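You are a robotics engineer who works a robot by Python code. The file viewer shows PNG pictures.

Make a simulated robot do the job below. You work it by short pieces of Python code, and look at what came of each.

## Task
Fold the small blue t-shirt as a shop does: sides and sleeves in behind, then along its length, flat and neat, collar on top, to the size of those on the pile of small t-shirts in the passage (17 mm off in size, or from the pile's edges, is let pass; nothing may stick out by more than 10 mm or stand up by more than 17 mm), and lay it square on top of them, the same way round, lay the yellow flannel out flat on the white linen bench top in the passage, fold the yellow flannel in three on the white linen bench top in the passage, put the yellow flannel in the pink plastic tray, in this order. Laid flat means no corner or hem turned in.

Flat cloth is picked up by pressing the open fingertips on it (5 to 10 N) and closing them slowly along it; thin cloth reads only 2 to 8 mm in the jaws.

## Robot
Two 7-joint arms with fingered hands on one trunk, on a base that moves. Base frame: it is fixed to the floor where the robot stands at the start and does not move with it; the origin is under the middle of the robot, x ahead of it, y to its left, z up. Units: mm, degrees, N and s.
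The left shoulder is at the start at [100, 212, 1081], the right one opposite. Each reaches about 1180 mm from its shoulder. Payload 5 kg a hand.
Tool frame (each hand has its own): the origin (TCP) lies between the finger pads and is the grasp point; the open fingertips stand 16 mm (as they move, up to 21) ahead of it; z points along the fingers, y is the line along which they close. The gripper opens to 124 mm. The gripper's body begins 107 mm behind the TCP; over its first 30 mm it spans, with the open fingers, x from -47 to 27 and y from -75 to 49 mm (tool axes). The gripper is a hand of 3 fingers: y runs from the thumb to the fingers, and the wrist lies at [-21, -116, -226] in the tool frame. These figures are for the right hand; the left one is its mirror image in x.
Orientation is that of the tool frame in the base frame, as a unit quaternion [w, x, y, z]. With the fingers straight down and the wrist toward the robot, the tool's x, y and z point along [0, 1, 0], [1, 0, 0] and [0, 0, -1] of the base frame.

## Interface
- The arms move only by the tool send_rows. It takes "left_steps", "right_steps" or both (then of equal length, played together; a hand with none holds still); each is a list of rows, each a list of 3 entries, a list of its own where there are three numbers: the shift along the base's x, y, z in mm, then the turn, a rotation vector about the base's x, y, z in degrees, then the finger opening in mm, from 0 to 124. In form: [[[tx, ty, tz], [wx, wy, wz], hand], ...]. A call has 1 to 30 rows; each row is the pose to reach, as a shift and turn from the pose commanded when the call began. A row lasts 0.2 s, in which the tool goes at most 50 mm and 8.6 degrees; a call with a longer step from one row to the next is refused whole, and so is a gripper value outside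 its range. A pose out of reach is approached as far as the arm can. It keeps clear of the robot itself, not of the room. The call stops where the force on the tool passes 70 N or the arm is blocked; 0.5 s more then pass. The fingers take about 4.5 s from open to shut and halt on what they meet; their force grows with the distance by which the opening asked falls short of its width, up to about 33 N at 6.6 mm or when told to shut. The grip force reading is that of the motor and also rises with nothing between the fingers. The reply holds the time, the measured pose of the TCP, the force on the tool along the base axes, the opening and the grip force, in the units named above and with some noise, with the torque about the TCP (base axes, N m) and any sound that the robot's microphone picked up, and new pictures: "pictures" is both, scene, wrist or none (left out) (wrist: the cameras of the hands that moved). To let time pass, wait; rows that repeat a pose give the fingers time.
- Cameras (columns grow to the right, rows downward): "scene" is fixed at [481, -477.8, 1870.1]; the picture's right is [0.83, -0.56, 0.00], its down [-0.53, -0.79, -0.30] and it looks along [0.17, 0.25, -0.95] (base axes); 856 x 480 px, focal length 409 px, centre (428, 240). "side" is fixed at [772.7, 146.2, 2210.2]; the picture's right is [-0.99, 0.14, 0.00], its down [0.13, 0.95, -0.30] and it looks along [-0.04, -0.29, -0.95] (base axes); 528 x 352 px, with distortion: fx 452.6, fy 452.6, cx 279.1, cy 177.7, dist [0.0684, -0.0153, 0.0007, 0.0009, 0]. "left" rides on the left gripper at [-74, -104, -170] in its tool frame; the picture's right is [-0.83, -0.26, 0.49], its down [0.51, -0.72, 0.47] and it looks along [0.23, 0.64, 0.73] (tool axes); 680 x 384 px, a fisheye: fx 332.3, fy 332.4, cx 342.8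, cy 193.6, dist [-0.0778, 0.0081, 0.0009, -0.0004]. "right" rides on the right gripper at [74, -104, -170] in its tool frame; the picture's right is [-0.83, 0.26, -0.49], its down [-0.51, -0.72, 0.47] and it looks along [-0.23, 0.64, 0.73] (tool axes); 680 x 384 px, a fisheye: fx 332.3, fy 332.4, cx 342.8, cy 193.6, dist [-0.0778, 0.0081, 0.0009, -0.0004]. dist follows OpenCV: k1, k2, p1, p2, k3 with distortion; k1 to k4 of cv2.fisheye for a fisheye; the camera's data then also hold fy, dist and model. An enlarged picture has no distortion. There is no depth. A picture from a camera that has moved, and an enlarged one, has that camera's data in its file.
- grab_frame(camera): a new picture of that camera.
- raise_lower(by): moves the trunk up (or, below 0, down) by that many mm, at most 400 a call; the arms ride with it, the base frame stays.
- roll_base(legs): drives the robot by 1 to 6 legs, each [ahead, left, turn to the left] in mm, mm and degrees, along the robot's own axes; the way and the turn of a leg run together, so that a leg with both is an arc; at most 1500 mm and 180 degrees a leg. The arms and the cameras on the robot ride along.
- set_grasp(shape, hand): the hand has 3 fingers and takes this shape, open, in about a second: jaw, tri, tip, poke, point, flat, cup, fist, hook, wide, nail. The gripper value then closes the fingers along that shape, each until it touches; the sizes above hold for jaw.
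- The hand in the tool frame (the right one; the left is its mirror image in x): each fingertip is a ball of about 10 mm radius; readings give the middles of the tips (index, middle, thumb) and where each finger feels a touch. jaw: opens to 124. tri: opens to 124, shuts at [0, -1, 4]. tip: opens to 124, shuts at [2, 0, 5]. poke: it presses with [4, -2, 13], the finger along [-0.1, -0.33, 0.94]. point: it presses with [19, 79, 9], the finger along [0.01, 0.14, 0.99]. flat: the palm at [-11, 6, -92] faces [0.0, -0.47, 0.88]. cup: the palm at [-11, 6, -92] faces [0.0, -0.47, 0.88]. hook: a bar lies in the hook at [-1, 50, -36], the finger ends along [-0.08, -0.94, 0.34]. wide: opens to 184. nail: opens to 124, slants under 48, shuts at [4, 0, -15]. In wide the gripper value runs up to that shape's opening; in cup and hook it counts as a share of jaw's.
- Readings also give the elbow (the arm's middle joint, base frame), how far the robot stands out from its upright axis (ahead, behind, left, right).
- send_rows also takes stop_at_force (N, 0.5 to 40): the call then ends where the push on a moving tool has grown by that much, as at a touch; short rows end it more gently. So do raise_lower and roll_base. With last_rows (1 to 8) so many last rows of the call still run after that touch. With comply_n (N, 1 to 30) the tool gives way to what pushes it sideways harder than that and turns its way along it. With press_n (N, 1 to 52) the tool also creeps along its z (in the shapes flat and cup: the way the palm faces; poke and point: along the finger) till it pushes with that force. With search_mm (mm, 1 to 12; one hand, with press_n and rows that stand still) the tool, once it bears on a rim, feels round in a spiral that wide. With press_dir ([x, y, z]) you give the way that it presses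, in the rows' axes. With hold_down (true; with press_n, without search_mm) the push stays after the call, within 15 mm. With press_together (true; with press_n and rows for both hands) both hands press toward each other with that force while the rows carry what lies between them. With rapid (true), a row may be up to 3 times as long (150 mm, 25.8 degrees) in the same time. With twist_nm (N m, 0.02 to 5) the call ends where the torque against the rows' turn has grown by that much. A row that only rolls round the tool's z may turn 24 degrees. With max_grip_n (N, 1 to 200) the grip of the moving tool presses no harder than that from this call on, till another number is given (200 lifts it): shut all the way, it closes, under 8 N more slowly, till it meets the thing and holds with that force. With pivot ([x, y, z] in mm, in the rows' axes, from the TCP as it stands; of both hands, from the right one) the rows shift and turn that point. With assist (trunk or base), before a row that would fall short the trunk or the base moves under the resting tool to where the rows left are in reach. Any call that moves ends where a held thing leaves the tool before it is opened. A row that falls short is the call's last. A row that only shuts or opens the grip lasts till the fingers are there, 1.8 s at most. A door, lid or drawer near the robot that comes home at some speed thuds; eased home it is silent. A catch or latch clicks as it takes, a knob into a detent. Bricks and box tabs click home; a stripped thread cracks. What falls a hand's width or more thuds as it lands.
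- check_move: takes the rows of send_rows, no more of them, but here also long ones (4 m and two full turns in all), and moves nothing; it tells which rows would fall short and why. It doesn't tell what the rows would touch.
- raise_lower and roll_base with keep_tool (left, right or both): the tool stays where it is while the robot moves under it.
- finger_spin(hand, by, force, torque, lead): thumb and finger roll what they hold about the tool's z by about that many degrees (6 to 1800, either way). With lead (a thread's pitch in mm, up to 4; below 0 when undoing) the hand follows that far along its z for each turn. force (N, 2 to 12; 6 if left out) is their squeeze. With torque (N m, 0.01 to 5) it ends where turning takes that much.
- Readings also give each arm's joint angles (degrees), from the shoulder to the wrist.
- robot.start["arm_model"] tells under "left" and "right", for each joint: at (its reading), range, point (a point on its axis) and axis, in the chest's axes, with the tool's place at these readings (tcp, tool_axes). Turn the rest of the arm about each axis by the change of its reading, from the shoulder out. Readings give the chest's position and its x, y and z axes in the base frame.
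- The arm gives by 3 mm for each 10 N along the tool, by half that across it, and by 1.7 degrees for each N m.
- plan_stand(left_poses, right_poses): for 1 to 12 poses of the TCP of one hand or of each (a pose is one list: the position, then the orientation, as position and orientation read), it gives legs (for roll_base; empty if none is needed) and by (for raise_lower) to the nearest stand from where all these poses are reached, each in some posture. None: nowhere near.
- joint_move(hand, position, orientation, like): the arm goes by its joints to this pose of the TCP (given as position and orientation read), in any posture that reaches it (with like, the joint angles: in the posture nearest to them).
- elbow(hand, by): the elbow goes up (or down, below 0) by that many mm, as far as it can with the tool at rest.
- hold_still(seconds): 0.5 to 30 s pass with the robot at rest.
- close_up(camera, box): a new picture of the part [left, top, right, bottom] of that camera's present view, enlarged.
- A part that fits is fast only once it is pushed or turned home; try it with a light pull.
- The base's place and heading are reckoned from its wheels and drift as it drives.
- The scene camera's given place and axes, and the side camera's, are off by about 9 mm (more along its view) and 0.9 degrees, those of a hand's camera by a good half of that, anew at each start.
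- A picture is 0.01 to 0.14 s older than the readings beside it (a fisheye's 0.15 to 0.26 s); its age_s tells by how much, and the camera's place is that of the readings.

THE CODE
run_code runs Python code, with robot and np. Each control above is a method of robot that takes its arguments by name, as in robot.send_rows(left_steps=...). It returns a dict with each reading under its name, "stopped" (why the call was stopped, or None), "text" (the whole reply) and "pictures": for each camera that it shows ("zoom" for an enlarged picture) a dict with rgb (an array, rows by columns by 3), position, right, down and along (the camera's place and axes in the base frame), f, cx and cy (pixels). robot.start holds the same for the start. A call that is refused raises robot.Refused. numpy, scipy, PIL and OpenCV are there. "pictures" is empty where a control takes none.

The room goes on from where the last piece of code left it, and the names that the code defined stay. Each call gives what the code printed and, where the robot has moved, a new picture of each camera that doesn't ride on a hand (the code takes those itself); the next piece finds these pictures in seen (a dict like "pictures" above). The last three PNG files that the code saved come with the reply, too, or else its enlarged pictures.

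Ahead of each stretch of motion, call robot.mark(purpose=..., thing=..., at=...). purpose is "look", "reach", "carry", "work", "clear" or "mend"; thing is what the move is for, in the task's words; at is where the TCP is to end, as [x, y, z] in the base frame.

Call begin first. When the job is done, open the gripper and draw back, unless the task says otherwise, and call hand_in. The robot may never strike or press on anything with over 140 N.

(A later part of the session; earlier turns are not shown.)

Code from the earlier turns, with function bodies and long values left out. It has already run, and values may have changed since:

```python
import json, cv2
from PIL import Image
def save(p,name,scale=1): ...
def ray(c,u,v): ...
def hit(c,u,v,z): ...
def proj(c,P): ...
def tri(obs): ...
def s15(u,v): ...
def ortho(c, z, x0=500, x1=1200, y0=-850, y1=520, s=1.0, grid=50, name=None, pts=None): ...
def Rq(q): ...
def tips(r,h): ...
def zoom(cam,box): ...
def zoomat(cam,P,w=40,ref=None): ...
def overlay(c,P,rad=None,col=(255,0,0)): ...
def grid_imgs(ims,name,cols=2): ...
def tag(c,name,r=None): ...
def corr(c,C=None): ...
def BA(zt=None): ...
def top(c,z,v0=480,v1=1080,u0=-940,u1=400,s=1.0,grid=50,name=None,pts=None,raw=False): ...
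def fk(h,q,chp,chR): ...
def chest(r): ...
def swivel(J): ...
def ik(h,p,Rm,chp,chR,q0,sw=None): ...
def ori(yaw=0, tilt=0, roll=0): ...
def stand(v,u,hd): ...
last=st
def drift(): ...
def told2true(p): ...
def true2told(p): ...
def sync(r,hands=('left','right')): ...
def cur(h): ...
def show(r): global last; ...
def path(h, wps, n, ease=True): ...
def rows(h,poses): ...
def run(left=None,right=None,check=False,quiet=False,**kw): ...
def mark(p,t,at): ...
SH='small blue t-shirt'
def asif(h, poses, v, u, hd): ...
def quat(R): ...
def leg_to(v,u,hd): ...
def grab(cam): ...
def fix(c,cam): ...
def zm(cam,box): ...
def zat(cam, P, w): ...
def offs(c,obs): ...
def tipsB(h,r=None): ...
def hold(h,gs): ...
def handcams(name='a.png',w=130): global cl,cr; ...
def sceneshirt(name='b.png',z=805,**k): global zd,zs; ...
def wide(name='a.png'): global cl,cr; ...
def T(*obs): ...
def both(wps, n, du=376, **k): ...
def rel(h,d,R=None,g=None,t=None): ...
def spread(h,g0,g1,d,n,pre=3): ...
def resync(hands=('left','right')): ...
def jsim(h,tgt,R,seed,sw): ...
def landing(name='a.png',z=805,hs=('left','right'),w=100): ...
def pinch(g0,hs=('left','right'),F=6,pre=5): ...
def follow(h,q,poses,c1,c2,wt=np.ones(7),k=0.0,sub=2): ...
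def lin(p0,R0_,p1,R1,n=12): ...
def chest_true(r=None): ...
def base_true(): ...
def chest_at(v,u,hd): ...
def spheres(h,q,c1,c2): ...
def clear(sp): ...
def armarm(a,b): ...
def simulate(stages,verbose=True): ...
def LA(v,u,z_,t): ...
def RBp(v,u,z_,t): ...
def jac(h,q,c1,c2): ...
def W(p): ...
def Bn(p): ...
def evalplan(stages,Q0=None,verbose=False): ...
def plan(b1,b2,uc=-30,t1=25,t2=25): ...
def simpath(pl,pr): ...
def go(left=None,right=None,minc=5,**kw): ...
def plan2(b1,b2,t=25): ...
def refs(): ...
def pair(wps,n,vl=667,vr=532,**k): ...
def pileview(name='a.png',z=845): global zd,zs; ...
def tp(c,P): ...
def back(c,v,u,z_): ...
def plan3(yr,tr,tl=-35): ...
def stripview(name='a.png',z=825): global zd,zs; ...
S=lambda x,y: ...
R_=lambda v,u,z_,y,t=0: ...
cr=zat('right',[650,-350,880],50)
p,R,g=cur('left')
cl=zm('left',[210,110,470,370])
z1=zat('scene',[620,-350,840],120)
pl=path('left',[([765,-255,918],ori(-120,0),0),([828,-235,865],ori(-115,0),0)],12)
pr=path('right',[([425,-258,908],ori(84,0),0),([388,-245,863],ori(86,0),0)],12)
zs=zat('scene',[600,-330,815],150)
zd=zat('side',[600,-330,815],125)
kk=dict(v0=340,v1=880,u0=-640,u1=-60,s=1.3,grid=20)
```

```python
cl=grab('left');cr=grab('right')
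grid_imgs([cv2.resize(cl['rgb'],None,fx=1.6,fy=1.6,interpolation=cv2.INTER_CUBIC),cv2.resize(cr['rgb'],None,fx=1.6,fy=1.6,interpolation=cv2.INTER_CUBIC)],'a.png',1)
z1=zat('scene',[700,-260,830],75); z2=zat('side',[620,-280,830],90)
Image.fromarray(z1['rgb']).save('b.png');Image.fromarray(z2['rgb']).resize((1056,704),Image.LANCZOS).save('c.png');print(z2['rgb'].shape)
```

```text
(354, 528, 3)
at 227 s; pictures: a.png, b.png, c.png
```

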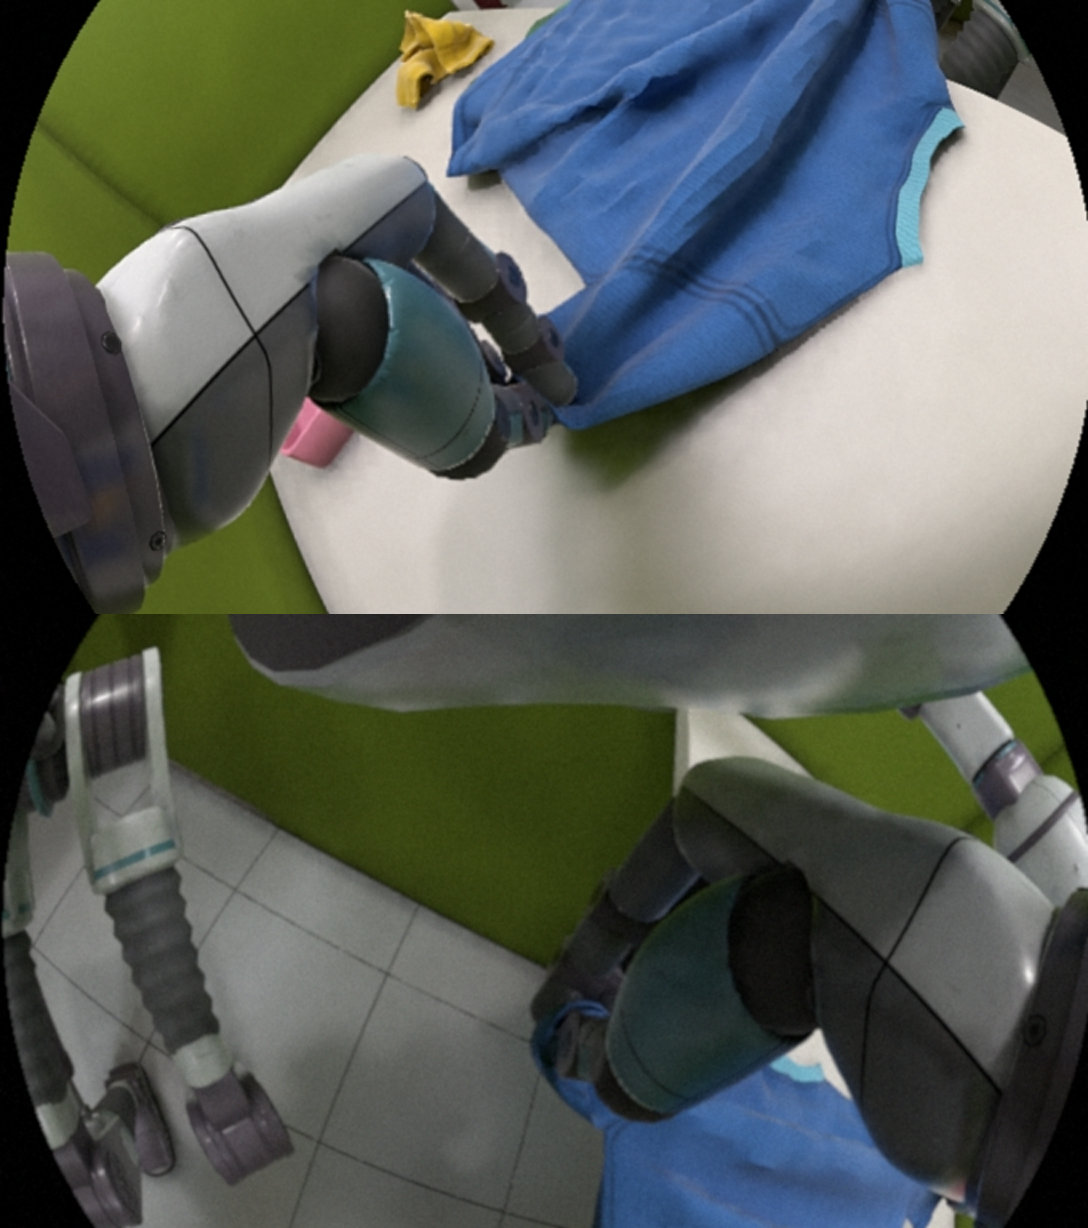

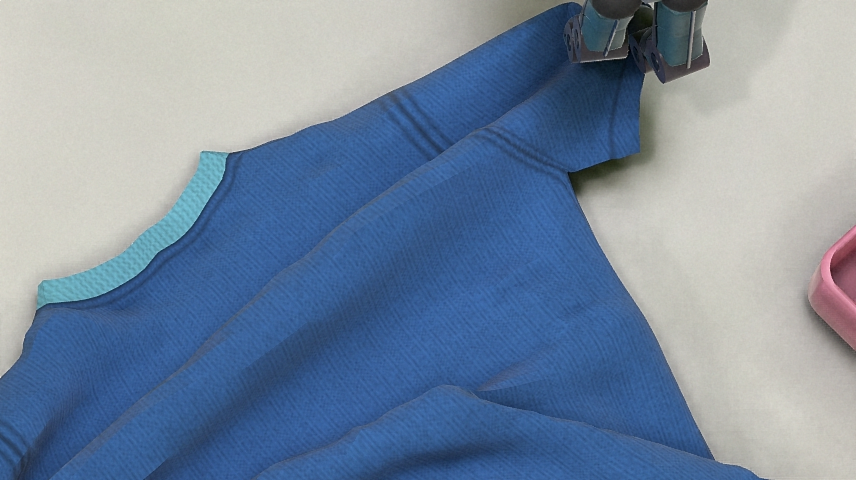

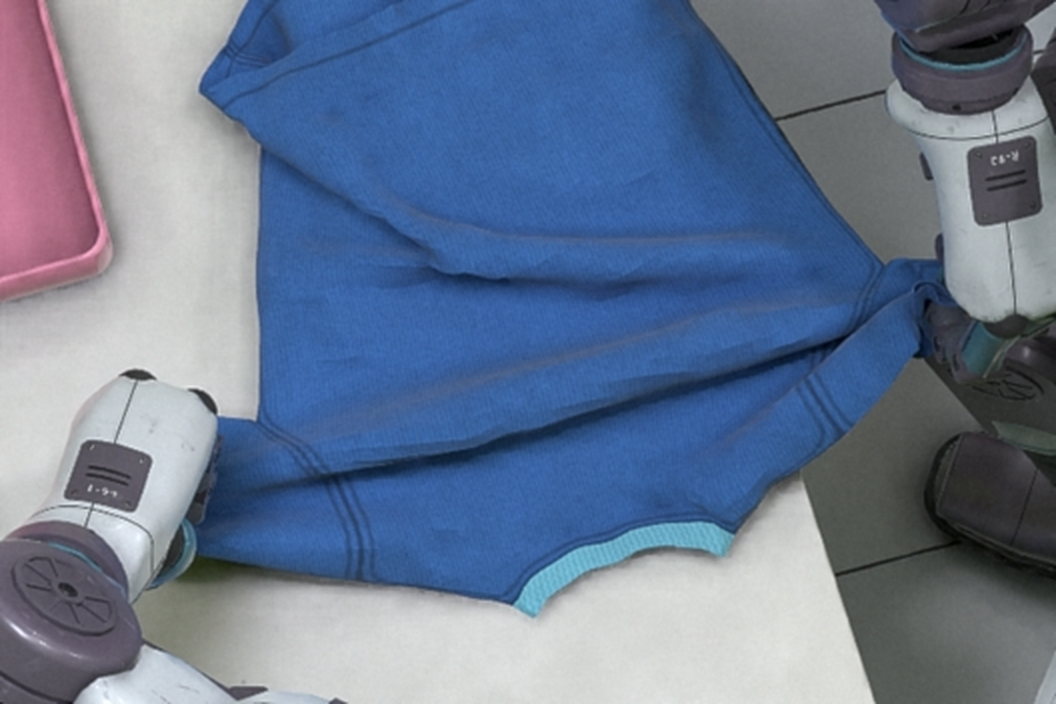

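```python
mark('mend',SH,[826,-232,826])
pl=path('left',[([826,-232,826],ori(-118,0),0)],6)
pr=path('right',[([391,-250,828],ori(88,0),0)],6)
r=go(left=pl,right=pr)
def bigview(name='a.png',z=810,**k):
    global zs,zd
    zs=zat('scene',[600,-330,815],150);zd=zat('side',[600,-330,815],125)
    kk=dict(v0=380,v1=860,u0=-640,u1=-60,s=1.3,grid=20);kk.update(k)
    grid_imgs([top(zd,z,**kk),top(zs,z,**kk)],name)
bigview()
Image.fromarray(zs['rgb']).save('b.png')
cl=grab('left');Image.fromarray(cv2.resize(cl['rgb'],None,fx=1.6,fy=1.6,interpolation=cv2.INTER_CUBIC)).save('c.png')
```

```text
sim left [-18  85  54 105 122 -77 -72] err 0 (82, 'knuck/bench')
sim right [133   1 -97 134  85 -44   7] err 0 (52, 'elbow/Rwall')
sim arm-arm (86, 'upper/knuck')
t 229.0 stopped None
  left [ 825.9 -232.6  826.3] F [-1.9 -0.2  0.3] w 0.0 g 33.0 elb [ 589.  175. 1055.] sw 88 [-18  85  53 104 122 -77 -72]
  right [ 390.3 -250.6  827.7] F [ 0.8 -0.1 -0.7] w 1.9 g 32.9 elb [ 394. -802. 1127.] sw -99 [132   1 -97 134  85 -44   7]
   {"left joints allow a turn about the tool's z of": [120.0, -210.0], "right joints allow a turn about the tool's z of": [20.0, -120.0]}
at 229 s; pictures: scene, side, a.png, b.png, c.png
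```

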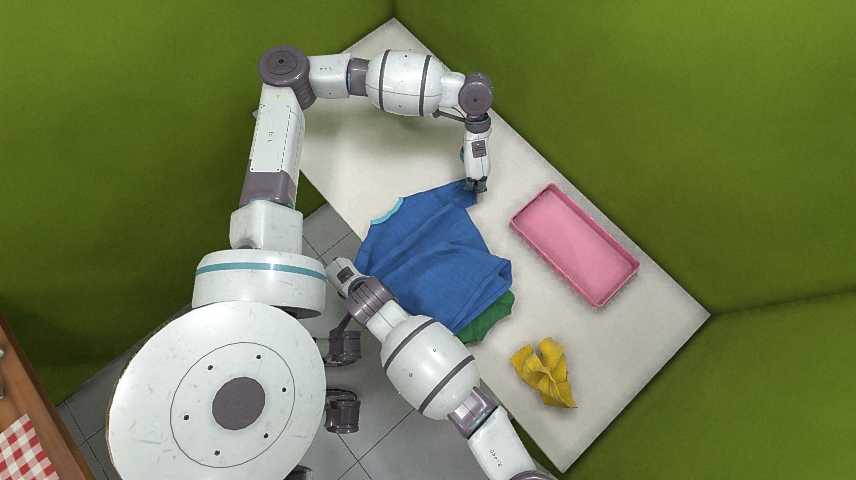

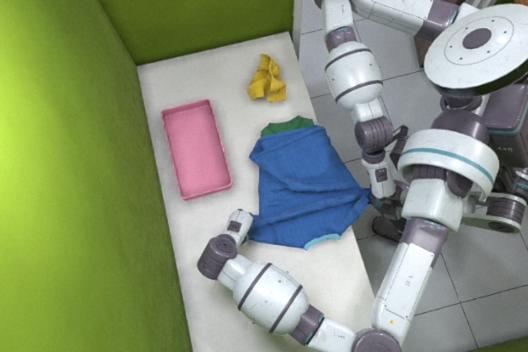

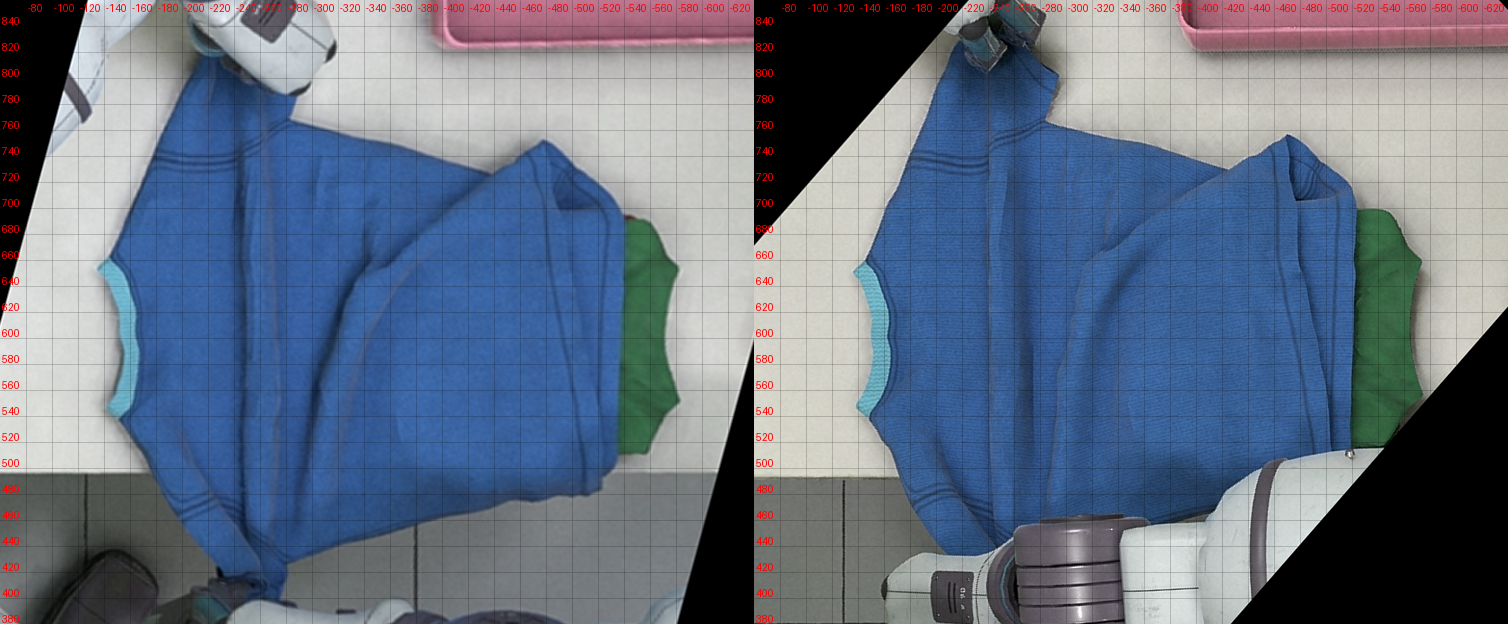

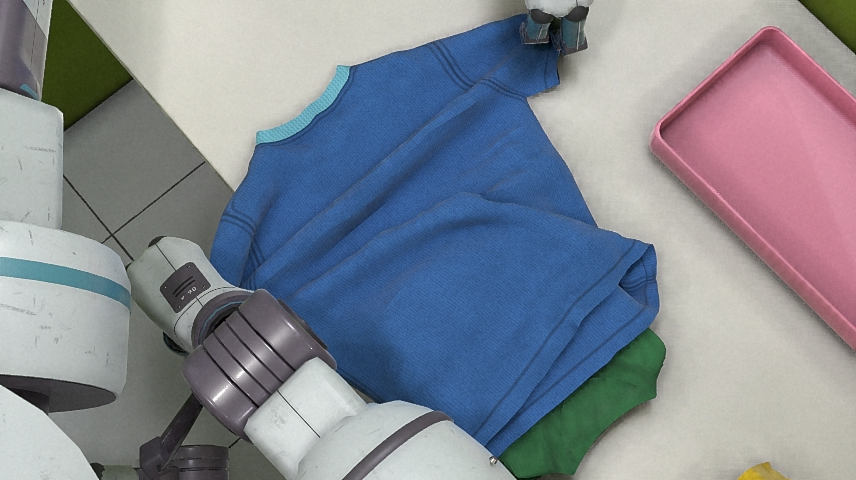

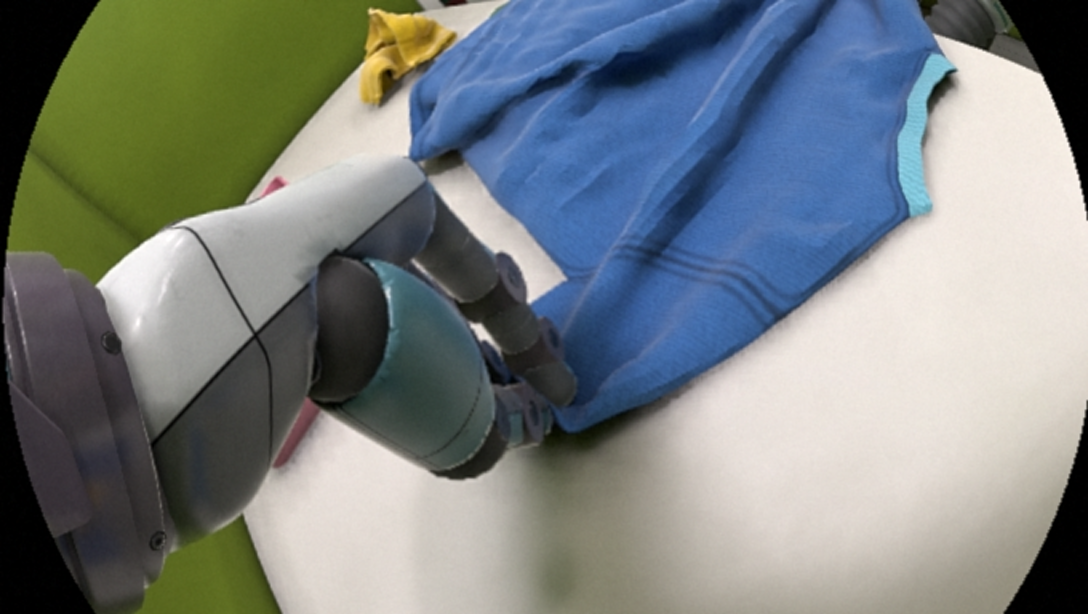

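```python
for yf in (95,110,125):
  print('== yaw',yf)
  stg=[dict(name='up',right=R_(500,-255,922,(88+yf)/2,0)),dict(name='in',right=R_(618,-255,838,yf,0)),dict(name='lift',right=R_(650,-300,890,yf-20,0))]
  w,e,Q1=evalplan(stg);print(w,e,Q1['right'].round())
  for y,t in[(0,0),(30,0),(45,0),(60,0),(75,0)]:
    s2=[dict(name='pre',right=R_(735,-480,880,y,t)),dict(name='pinch',right=R_(735,-485,815,y,t)),dict(name='pull',right=R_(740,-560,850,y,t)),dict(name='up',right=R_(688,-560,910,y,t)),dict(name='in',right=R_(622,-560,865,y,t)),
        dict(name='near',right=R_(490,-520,850,y,t)),dict(name='nearup',right=R_(510,-565,910,y,t)),dict(name='nearin',right=R_(578,-560,865,y,t))]
    w2,e2,Q2=evalplan(s2[:5],Q0=Q1);w3,e3,Q3=evalplan(s2[5:],Q0=Q2);print('   ',y,t,w2,e2,Q2['right'].round(),w3,e3,Q3['right'].round())
```

```text
== yaw 95
(52, 'up right elbow/Rwall') 0 [132.  -1. -91. 101. 105. -52. -17.]
    0 0 (39, 'pinch right thumb/pile') 0 [ 148.   22. -110.  123.   63.  -53.   75.] (67, 'near right knuck/pile') 0 [ 149.   25. -111.  130.   61.  -55.   78.]
    30 0 (26, 'pull right fore0/Rwall') 0 [ 142.   27. -105.  118.   82.  -42.   27.] (43, 'near right barrel/Rwall') 0 [ 143.   31. -106.  125.   79.  -42.   31.]
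    45 0 (11, 'in right barrel/Rwall') 0 [135.  28. -99. 114.  95. -46.   0.] (24, 'near right barrel/Rwall') 0 [ 137.   32. -100.  120.   93.  -44.    4.]
    60 0 (0, 'in right barrel/Rwall') 0 [130.  27. -93. 109. 106. -53. -22.] (9, 'near right barrel/Rwall') 0 [131.  31. -94. 116. 104. -52. -19.]
    75 0 (-3, 'in right barrel/Rwall') 0 [126.  24. -88. 104. 113. -62. -41.] (0, 'near right barrel/Rwall') 0 [127.  29. -89. 111. 112. -60. -38.]
== yaw 110
(52, 'up right elbow/Rwall') 0 [129.  -3. -88.  96. 114. -60. -36.]
    0 0 (39, 'pinch right thumb/pile') 0 [ 151.   21. -113.  123.   63.  -51.   77.] (67, 'near right knuck/pile') 0 [ 152.   24. -114.  130.   61.  -52.   80.]
    30 0 (27, 'pull right fore0/Rwall') 0 [ 143.   27. -107.  118.   82.  -41.   28.] (44, 'near right barrel/Rwall') 0 [ 145.   30. -108.  125.   79.  -40.   32.]
    45 0 (12, 'in right barrel/Rwall') 0 [ 137.   28. -100.  114.   96.  -45.    0.] (25, 'near right barrel/Rwall') 0 [ 138.   32. -102.  120.   94.  -43.    4.]
    60 0 (1, 'in right barrel/Rwall') 0 [131.  27. -94. 109. 106. -52. -22.] (9, 'near right barrel/Rwall') 0 [132.  31. -95. 116. 105. -51. -20.]
    75 0 (-3, 'in right barrel/Rwall') 0 [126.  24. -89. 104. 113. -62. -41.] (0, 'near right barrel/Rwall') 0 [127.  29. -89. 111. 113. -60. -38.]
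== yaw 125
(53, 'up right elbow/Rwall') 0 [127.  -6. -86.  90. 119. -70. -53.]
    0 0 (39, 'pinch right thumb/pile') 0 [ 153.   20. -116.  123.   63.  -48.   78.] (67, 'near right knuck/pile') 0 [ 154.   23. -116.  130.   61.  -50.   81.]
    30 0 (29, 'pull right fore0/Rwall') 0 [ 145.   26. -109.  118.   83.  -39.   28.] (46, 'near right barrel/Rwall') 0 [ 147.   30. -110.  125.   80.  -39.   32.]
    45 0 (12, 'in right barrel/Rwall') 0 [ 138.   27. -101.  114.   97.  -44.    0.] (25, 'near right barrel/Rwall') 0 [ 139.   31. -103.  120.   94.  -42.    4.]
    60 0 (1, 'in right barrel/Rwall') 0 [131.  27. -94. 109. 107. -52. -23.] (9, 'near right barrel/Rwall') 0 [132.  31. -95. 116. 105. -50. -20.]
    75 0 (-3, 'in right barrel/Rwall') 0 [127.  24. -89. 104. 114. -61. -41.] (0, 'near right barrel/Rwall') 0 [128.  29. -90. 111. 113. -59. -38.]
at 229 s; pictures: none, as the robot has not moved
```

```python
mark('work',SH,[612,-250,842])
pr=path('right',[([410,-250,872],ori(92,0),0),([455,-250,908],ori(98,0),0),([512,-250,920],ori(105,0),0),([570,-250,890],ori(112,0),0),([612,-250,842],ori(118,0),0)],16)
r=go(right=pr)
bigview()
Image.fromarray(zs['rgb']).save('b.png')
cl=grab('left');cr=grab('right')
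grid_imgs([cv2.resize(cl['rgb'],None,fx=1.6,fy=1.6,interpolation=cv2.INTER_CUBIC),cv2.resize(cr['rgb'],None,fx=1.6,fy=1.6,interpolation=cv2.INTER_CUBIC)],'c.png',1)
```

```text
sim right [123 -11 -88  91 118 -72 -60] err 0 (51, 'elbow/Rwall')
sim arm-arm (79, 'upper/knuck')
t 232.6 stopped None
  left [ 826.1 -232.6  826.5] F [-0.4 -0.   0.4] w 0.0 g 33.0 elb [ 589.  175. 1055.] sw 88 [-18  85  53 104 122 -77 -72]
  right [ 612.1 -249.7  841.8] F [-1.   0.  -0.7] w 1.9 g 32.9 elb [ 447. -715. 1068.] sw -89 [125 -11 -90  91 119 -70 -61]
   {"right joints allow a turn about the tool's z of": [160.0, -40.0]}
at 233 s; pictures: scene, side, a.png, b.png, c.png
```

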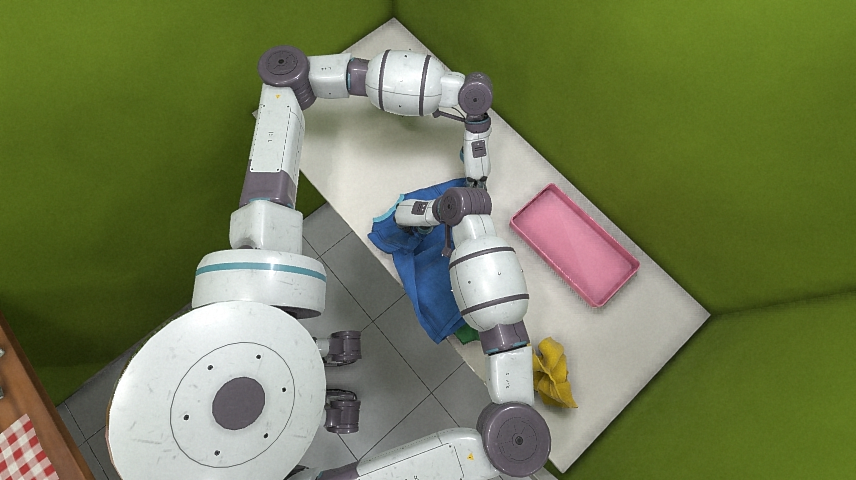

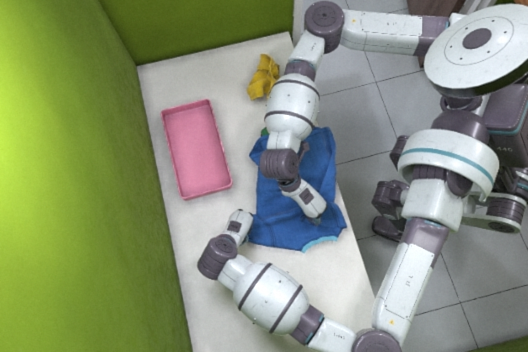

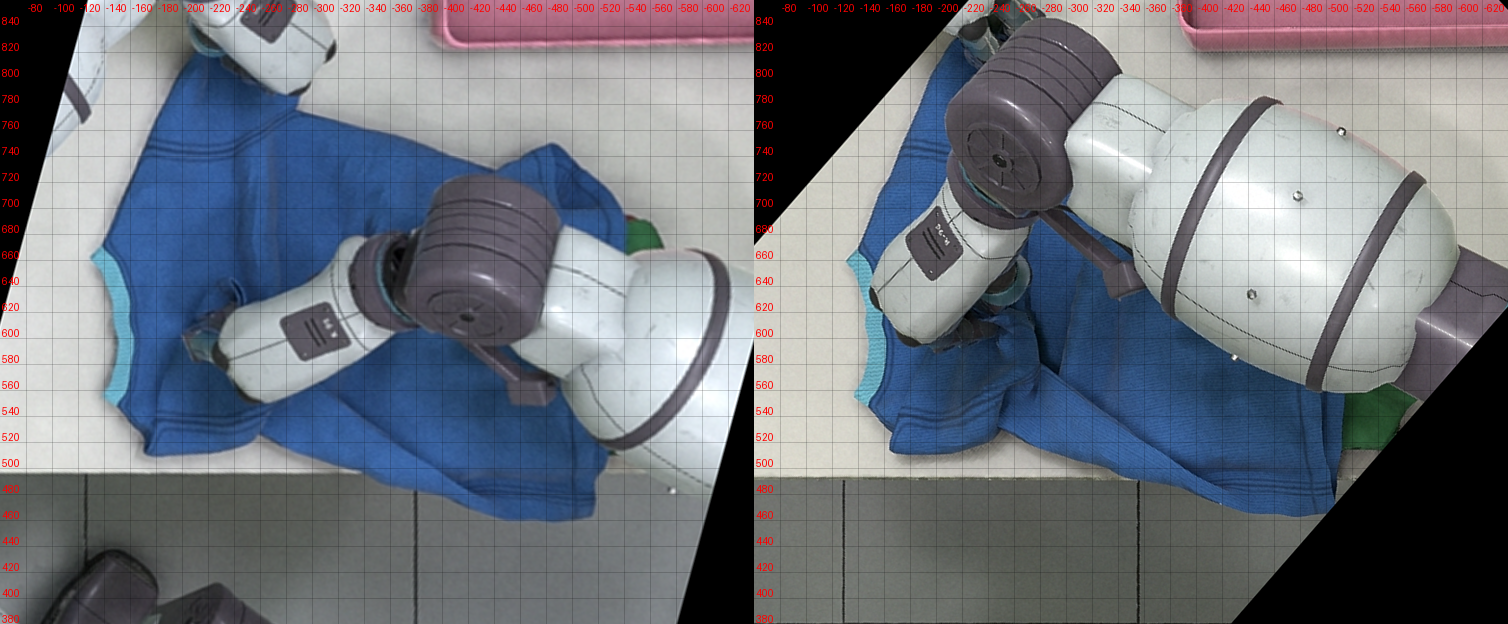

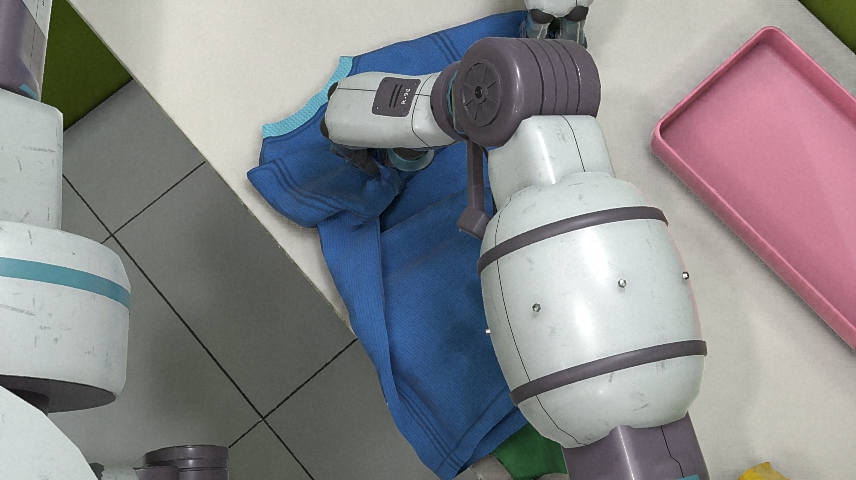

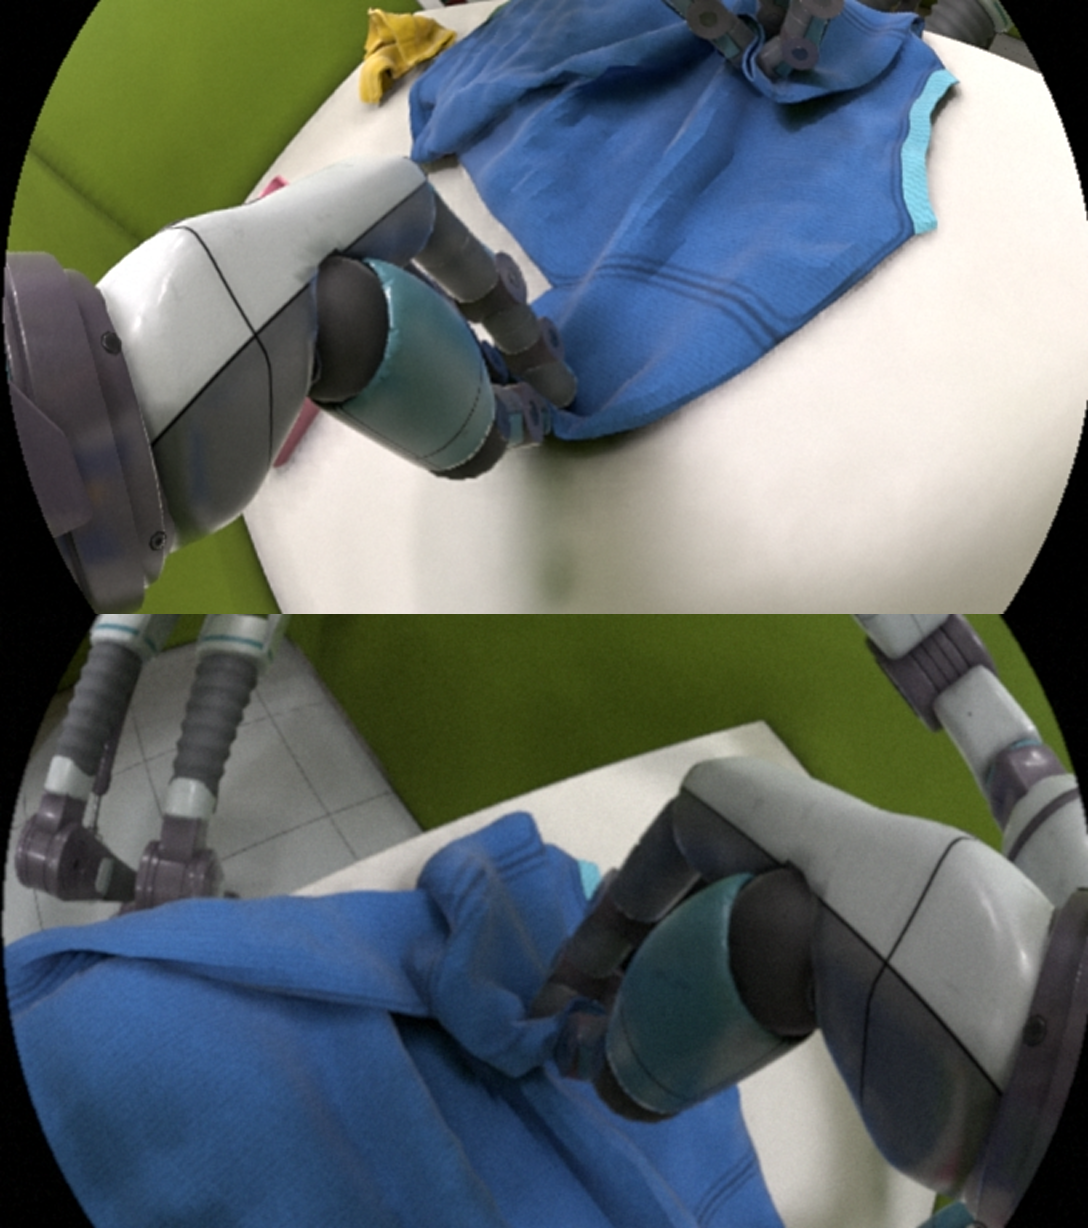

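```python
print(cur('left')[0].round(),cur('right')[0].round(),last['clock'])
z1=zat('scene',[560,-330,825],95); z2=zat('side',[540,-350,825],85)
Image.fromarray(z1['rgb']).save('a.png');Image.fromarray(z2['rgb']).resize((1056,704),Image.LANCZOS).save('b.png');print(z2['rgb'].shape)
cr=zm('right',[0,110,420,384]);Image.fromarray(cr['rgb']).save('c.png')
```

```text
[ 826. -233.  826.] [ 612. -250.  842.] 232.6
(354, 528, 3)
at 233 s; pictures: a.png, b.png, c.png
```

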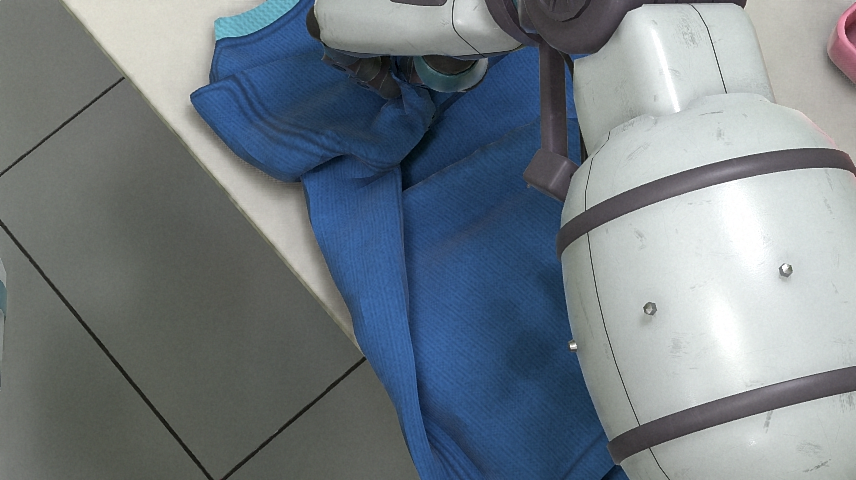

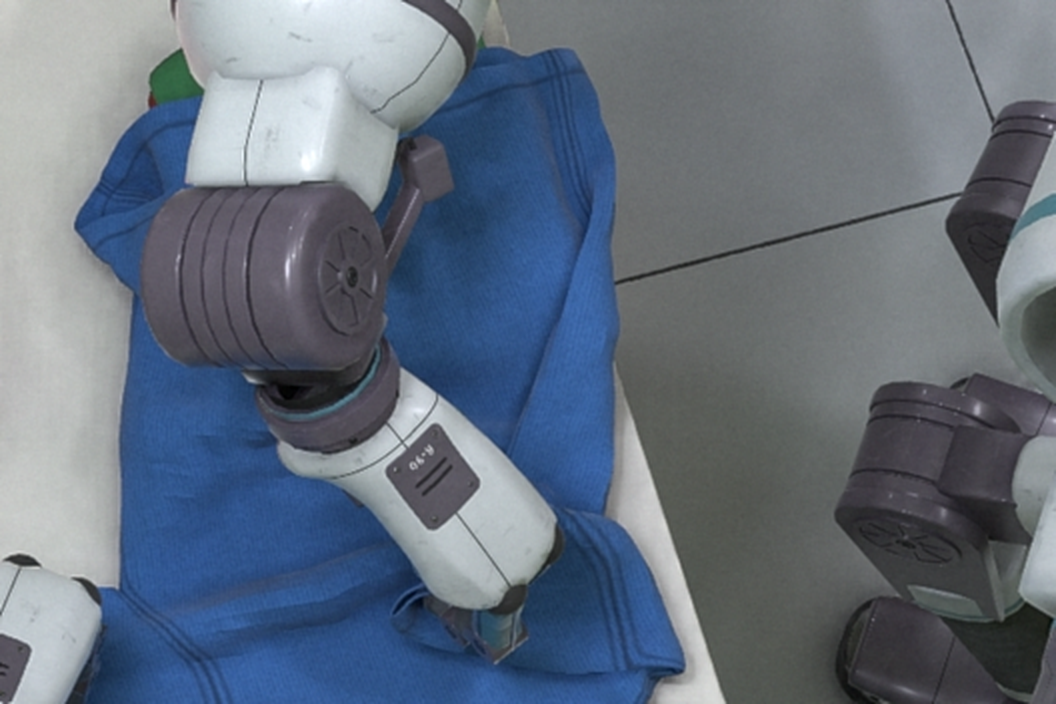

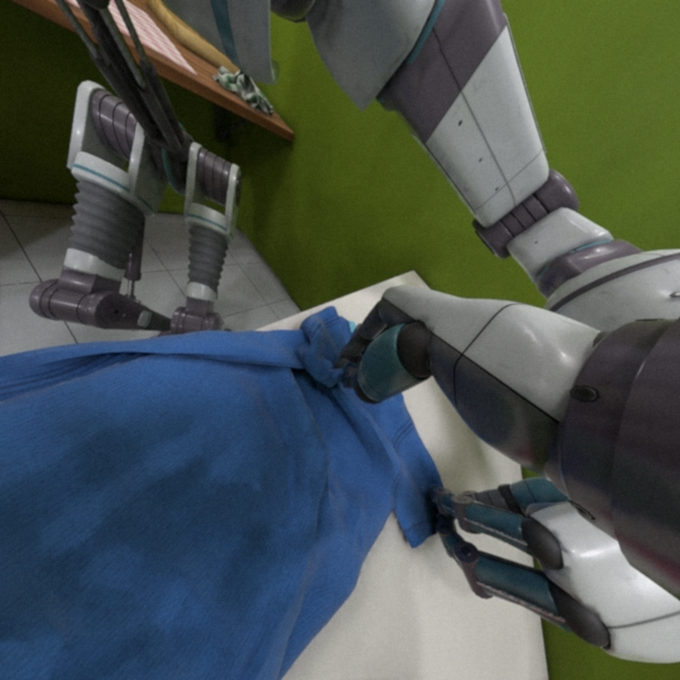

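```python
mark('clear',SH,[690,-470,930])
pr=path('right',[([616,-252,842],ori(118,-4),16,1.0),([622,-254,843],ori(118,-9),34,2.0),([650,-258,843],ori(116,-10),38,3.0),([682,-266,845],ori(112,-10),40,4.0),([696,-290,880],ori(98,-6),44,5.0),([690,-370,930],ori(60,0),50,7.2),([660,-500,935],ori(15,0),54,9.8)],30,ease=False)
r=go(right=pr)
bigview()
Image.fromarray(zs['rgb']).save('b.png')
cl=grab('left');cr=grab('right')
grid_imgs([cv2.resize(cl['rgb'],None,fx=1.6,fy=1.6,interpolation=cv2.INTER_CUBIC),cv2.resize(cr['rgb'],None,fx=1.6,fy=1.6,interpolation=cv2.INTER_CUBIC)],'c.png',1)
```

```text
sim right [ 156   16 -109  116   81  -43   55] err 0 (53, 'elbow/Rwall')
sim arm-arm (56, 'knuck/palm')
t 239.5 stopped None
  left [ 825.9 -232.5  826.6] F [-0.6  0.5  0.4] w 0.0 g 33.2 elb [ 588.  176. 1055.] sw 88 [-18  85  53 104 122 -77 -72]
  right [ 659.8 -500.4  935. ] F [-0.6  0.1 -1.3] w 51.5 g 0.1 elb [ 272. -873. 1269.] sw -113 [ 151   17 -104  115   80  -48   52]
   {"right joints allow a turn about the tool's z of": [150.0, -200.0]}
at 239 s; pictures: scene, side, a.png, b.png, c.png
```

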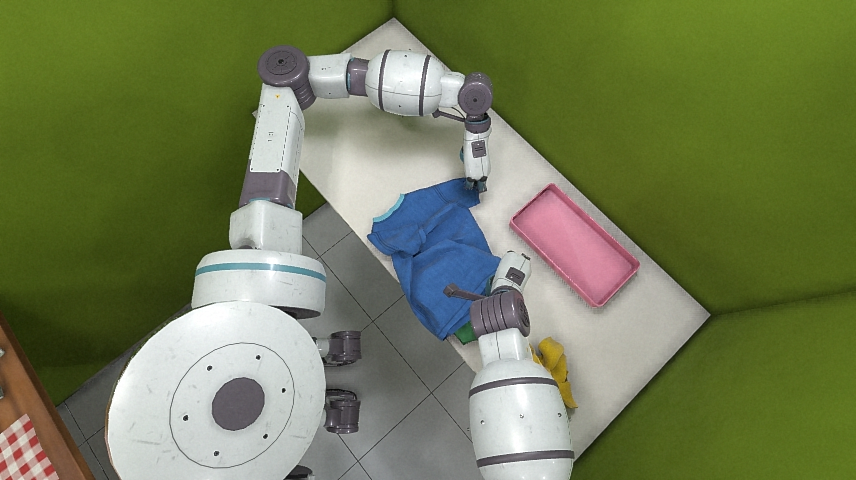

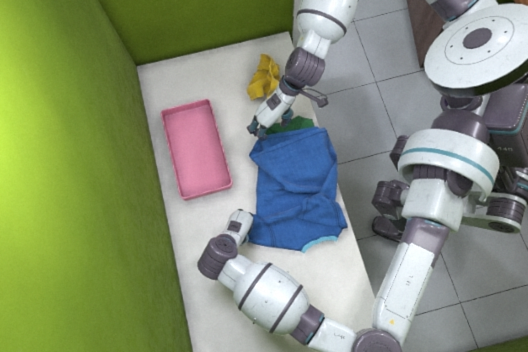

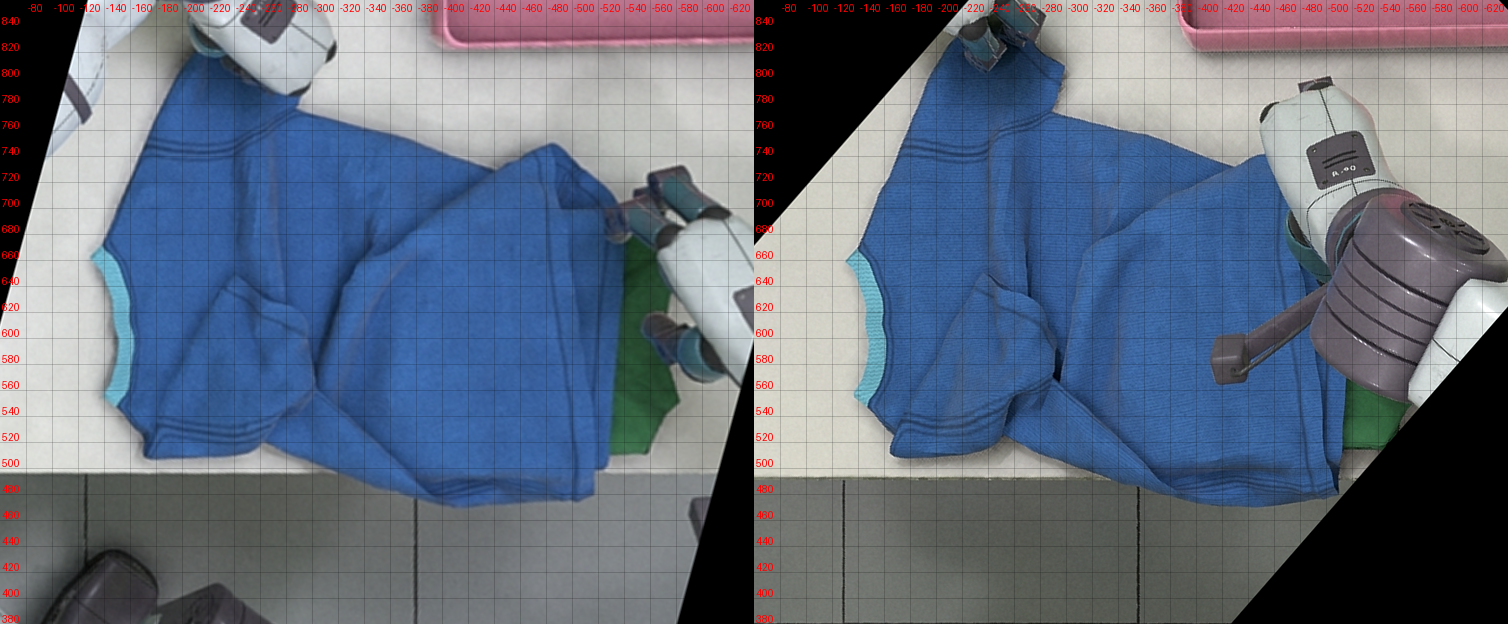

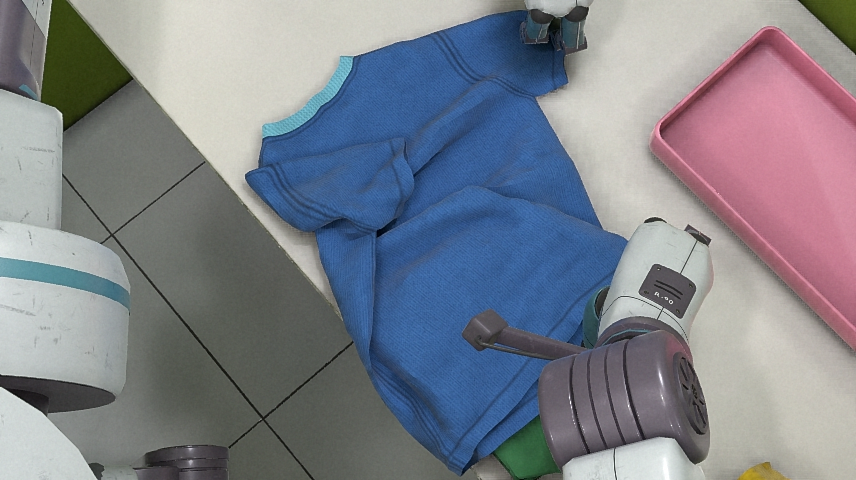

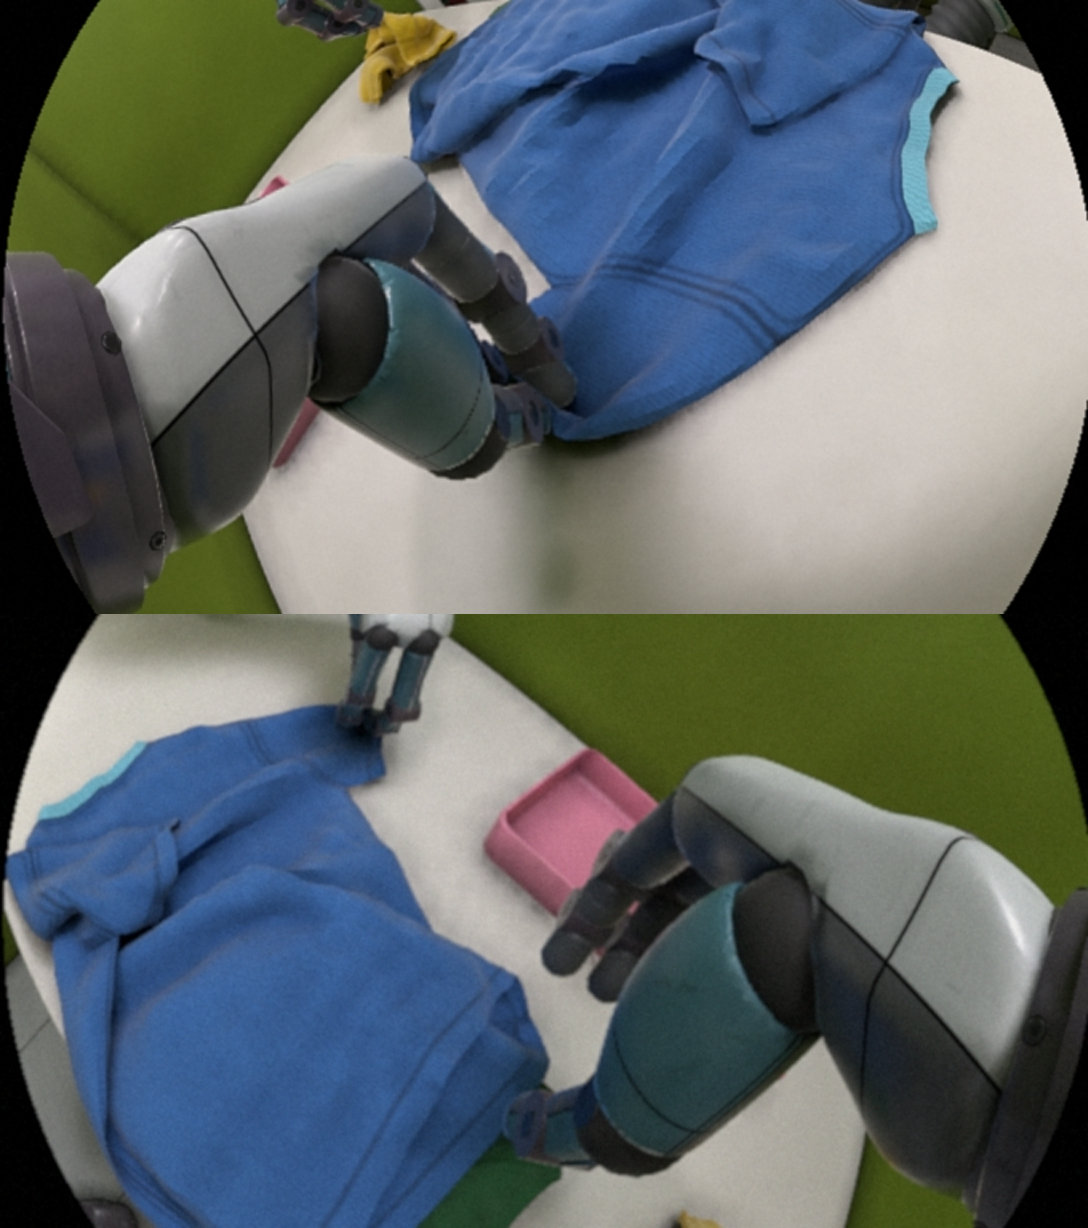

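```python
cr=zat('right',[725,-495,825],48);Image.fromarray(cr['rgb']).save('a.png')
z2=zat('side',[720,-490,825],44);Image.fromarray(z2['rgb']).resize((1056,708),Image.LANCZOS).save('b.png');print(z2['rgb'].shape)
cl=zat('left',[725,-480,825],45);Image.fromarray(cl['rgb']).save('c.png')
```

```text
(354, 528, 3)
at 239 s; pictures: a.png, b.png, c.png
```

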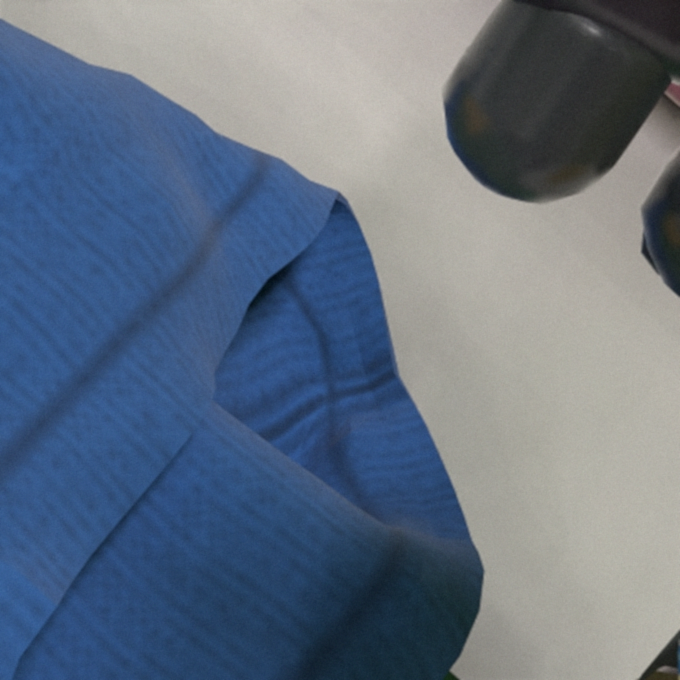

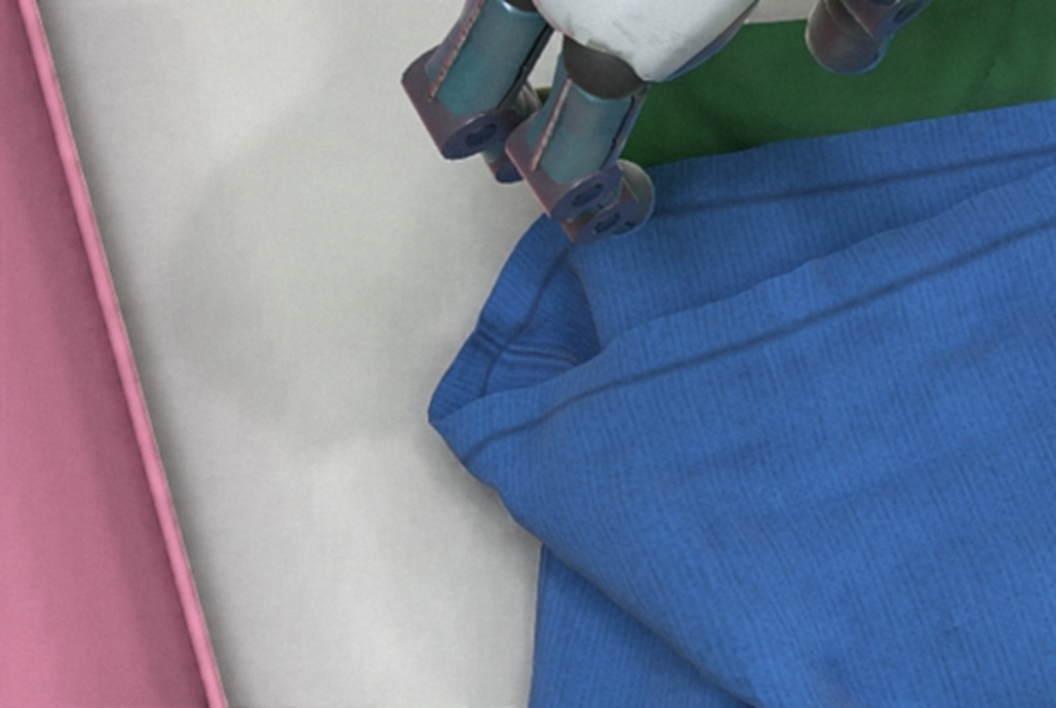

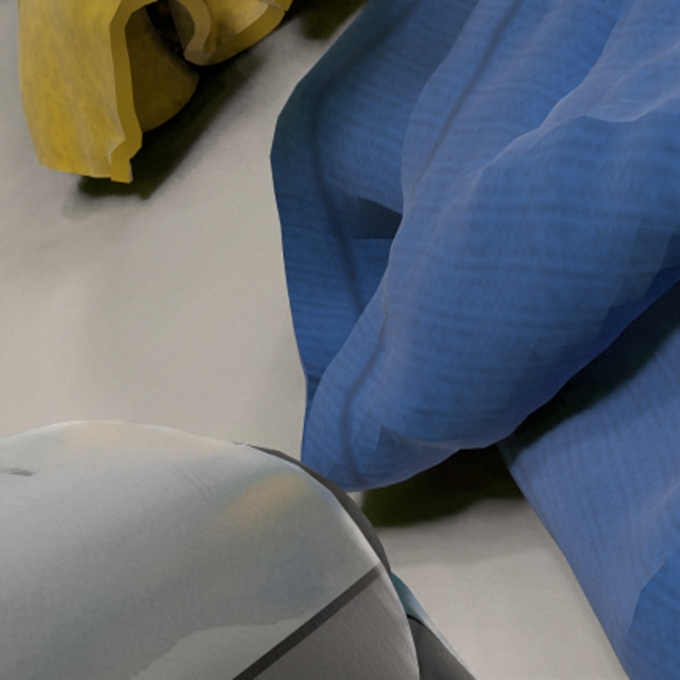

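```python
S=lambda x,y:(z2,x/2,y/2)
print('tip',T((cr,340,195),S(430,418)))
print('seam end',T((cr,398,373),S(476,330)),T((cr,398,373),S(476,330),(cl,307,385)))
print('seam x hemline',T((cr,332,395),S(503,347)))
print('seam inner',T((cr,270,430),S(570,358)))
print('front lip',T((cr,483,572),(cl,272,155)))
print('front hemline at ridge',T((cr,400,540),S(575,245)))
print('back hem meets',T((cr,213,400),S(603,350)))
print('back hemline end',T((cr,268,157),S(463,462)))
grid_imgs([top(c,822,v0=660,v1=790,u0=-570,u1=-420,s=3.2,grid=10) for c in (cr,z2)],'a.png')
```

```text
tip (array([ 749.6, -482.8,  814.6]), [0.5, 0.5])
seam end (array([ 731.4, -505.5,  815.4]), [1.6, 1.6]) (array([ 731.2, -505.1,  817.4]), [1.5, 2.0, 0.9])
seam x hemline (array([ 725.1, -500.7,  808.7]), [1.2, 1.2])
seam inner (array([ 709.2, -493.3,  814. ]), [3.8, 3.8])
front lip (array([ 700.9, -527.5,  842.1]), [0.4, 0.4])
front hemline at ridge (array([ 699.9, -515.6,  833.4]), [1.9, 1.9])
back hem meets (array([ 699.9, -485. ,  828.3]), [1.1, 1.1])
back hemline end (array([ 744.5, -469.1,  815.2]), [1.9, 1.9])
at 239 s; pictures: a.png
```

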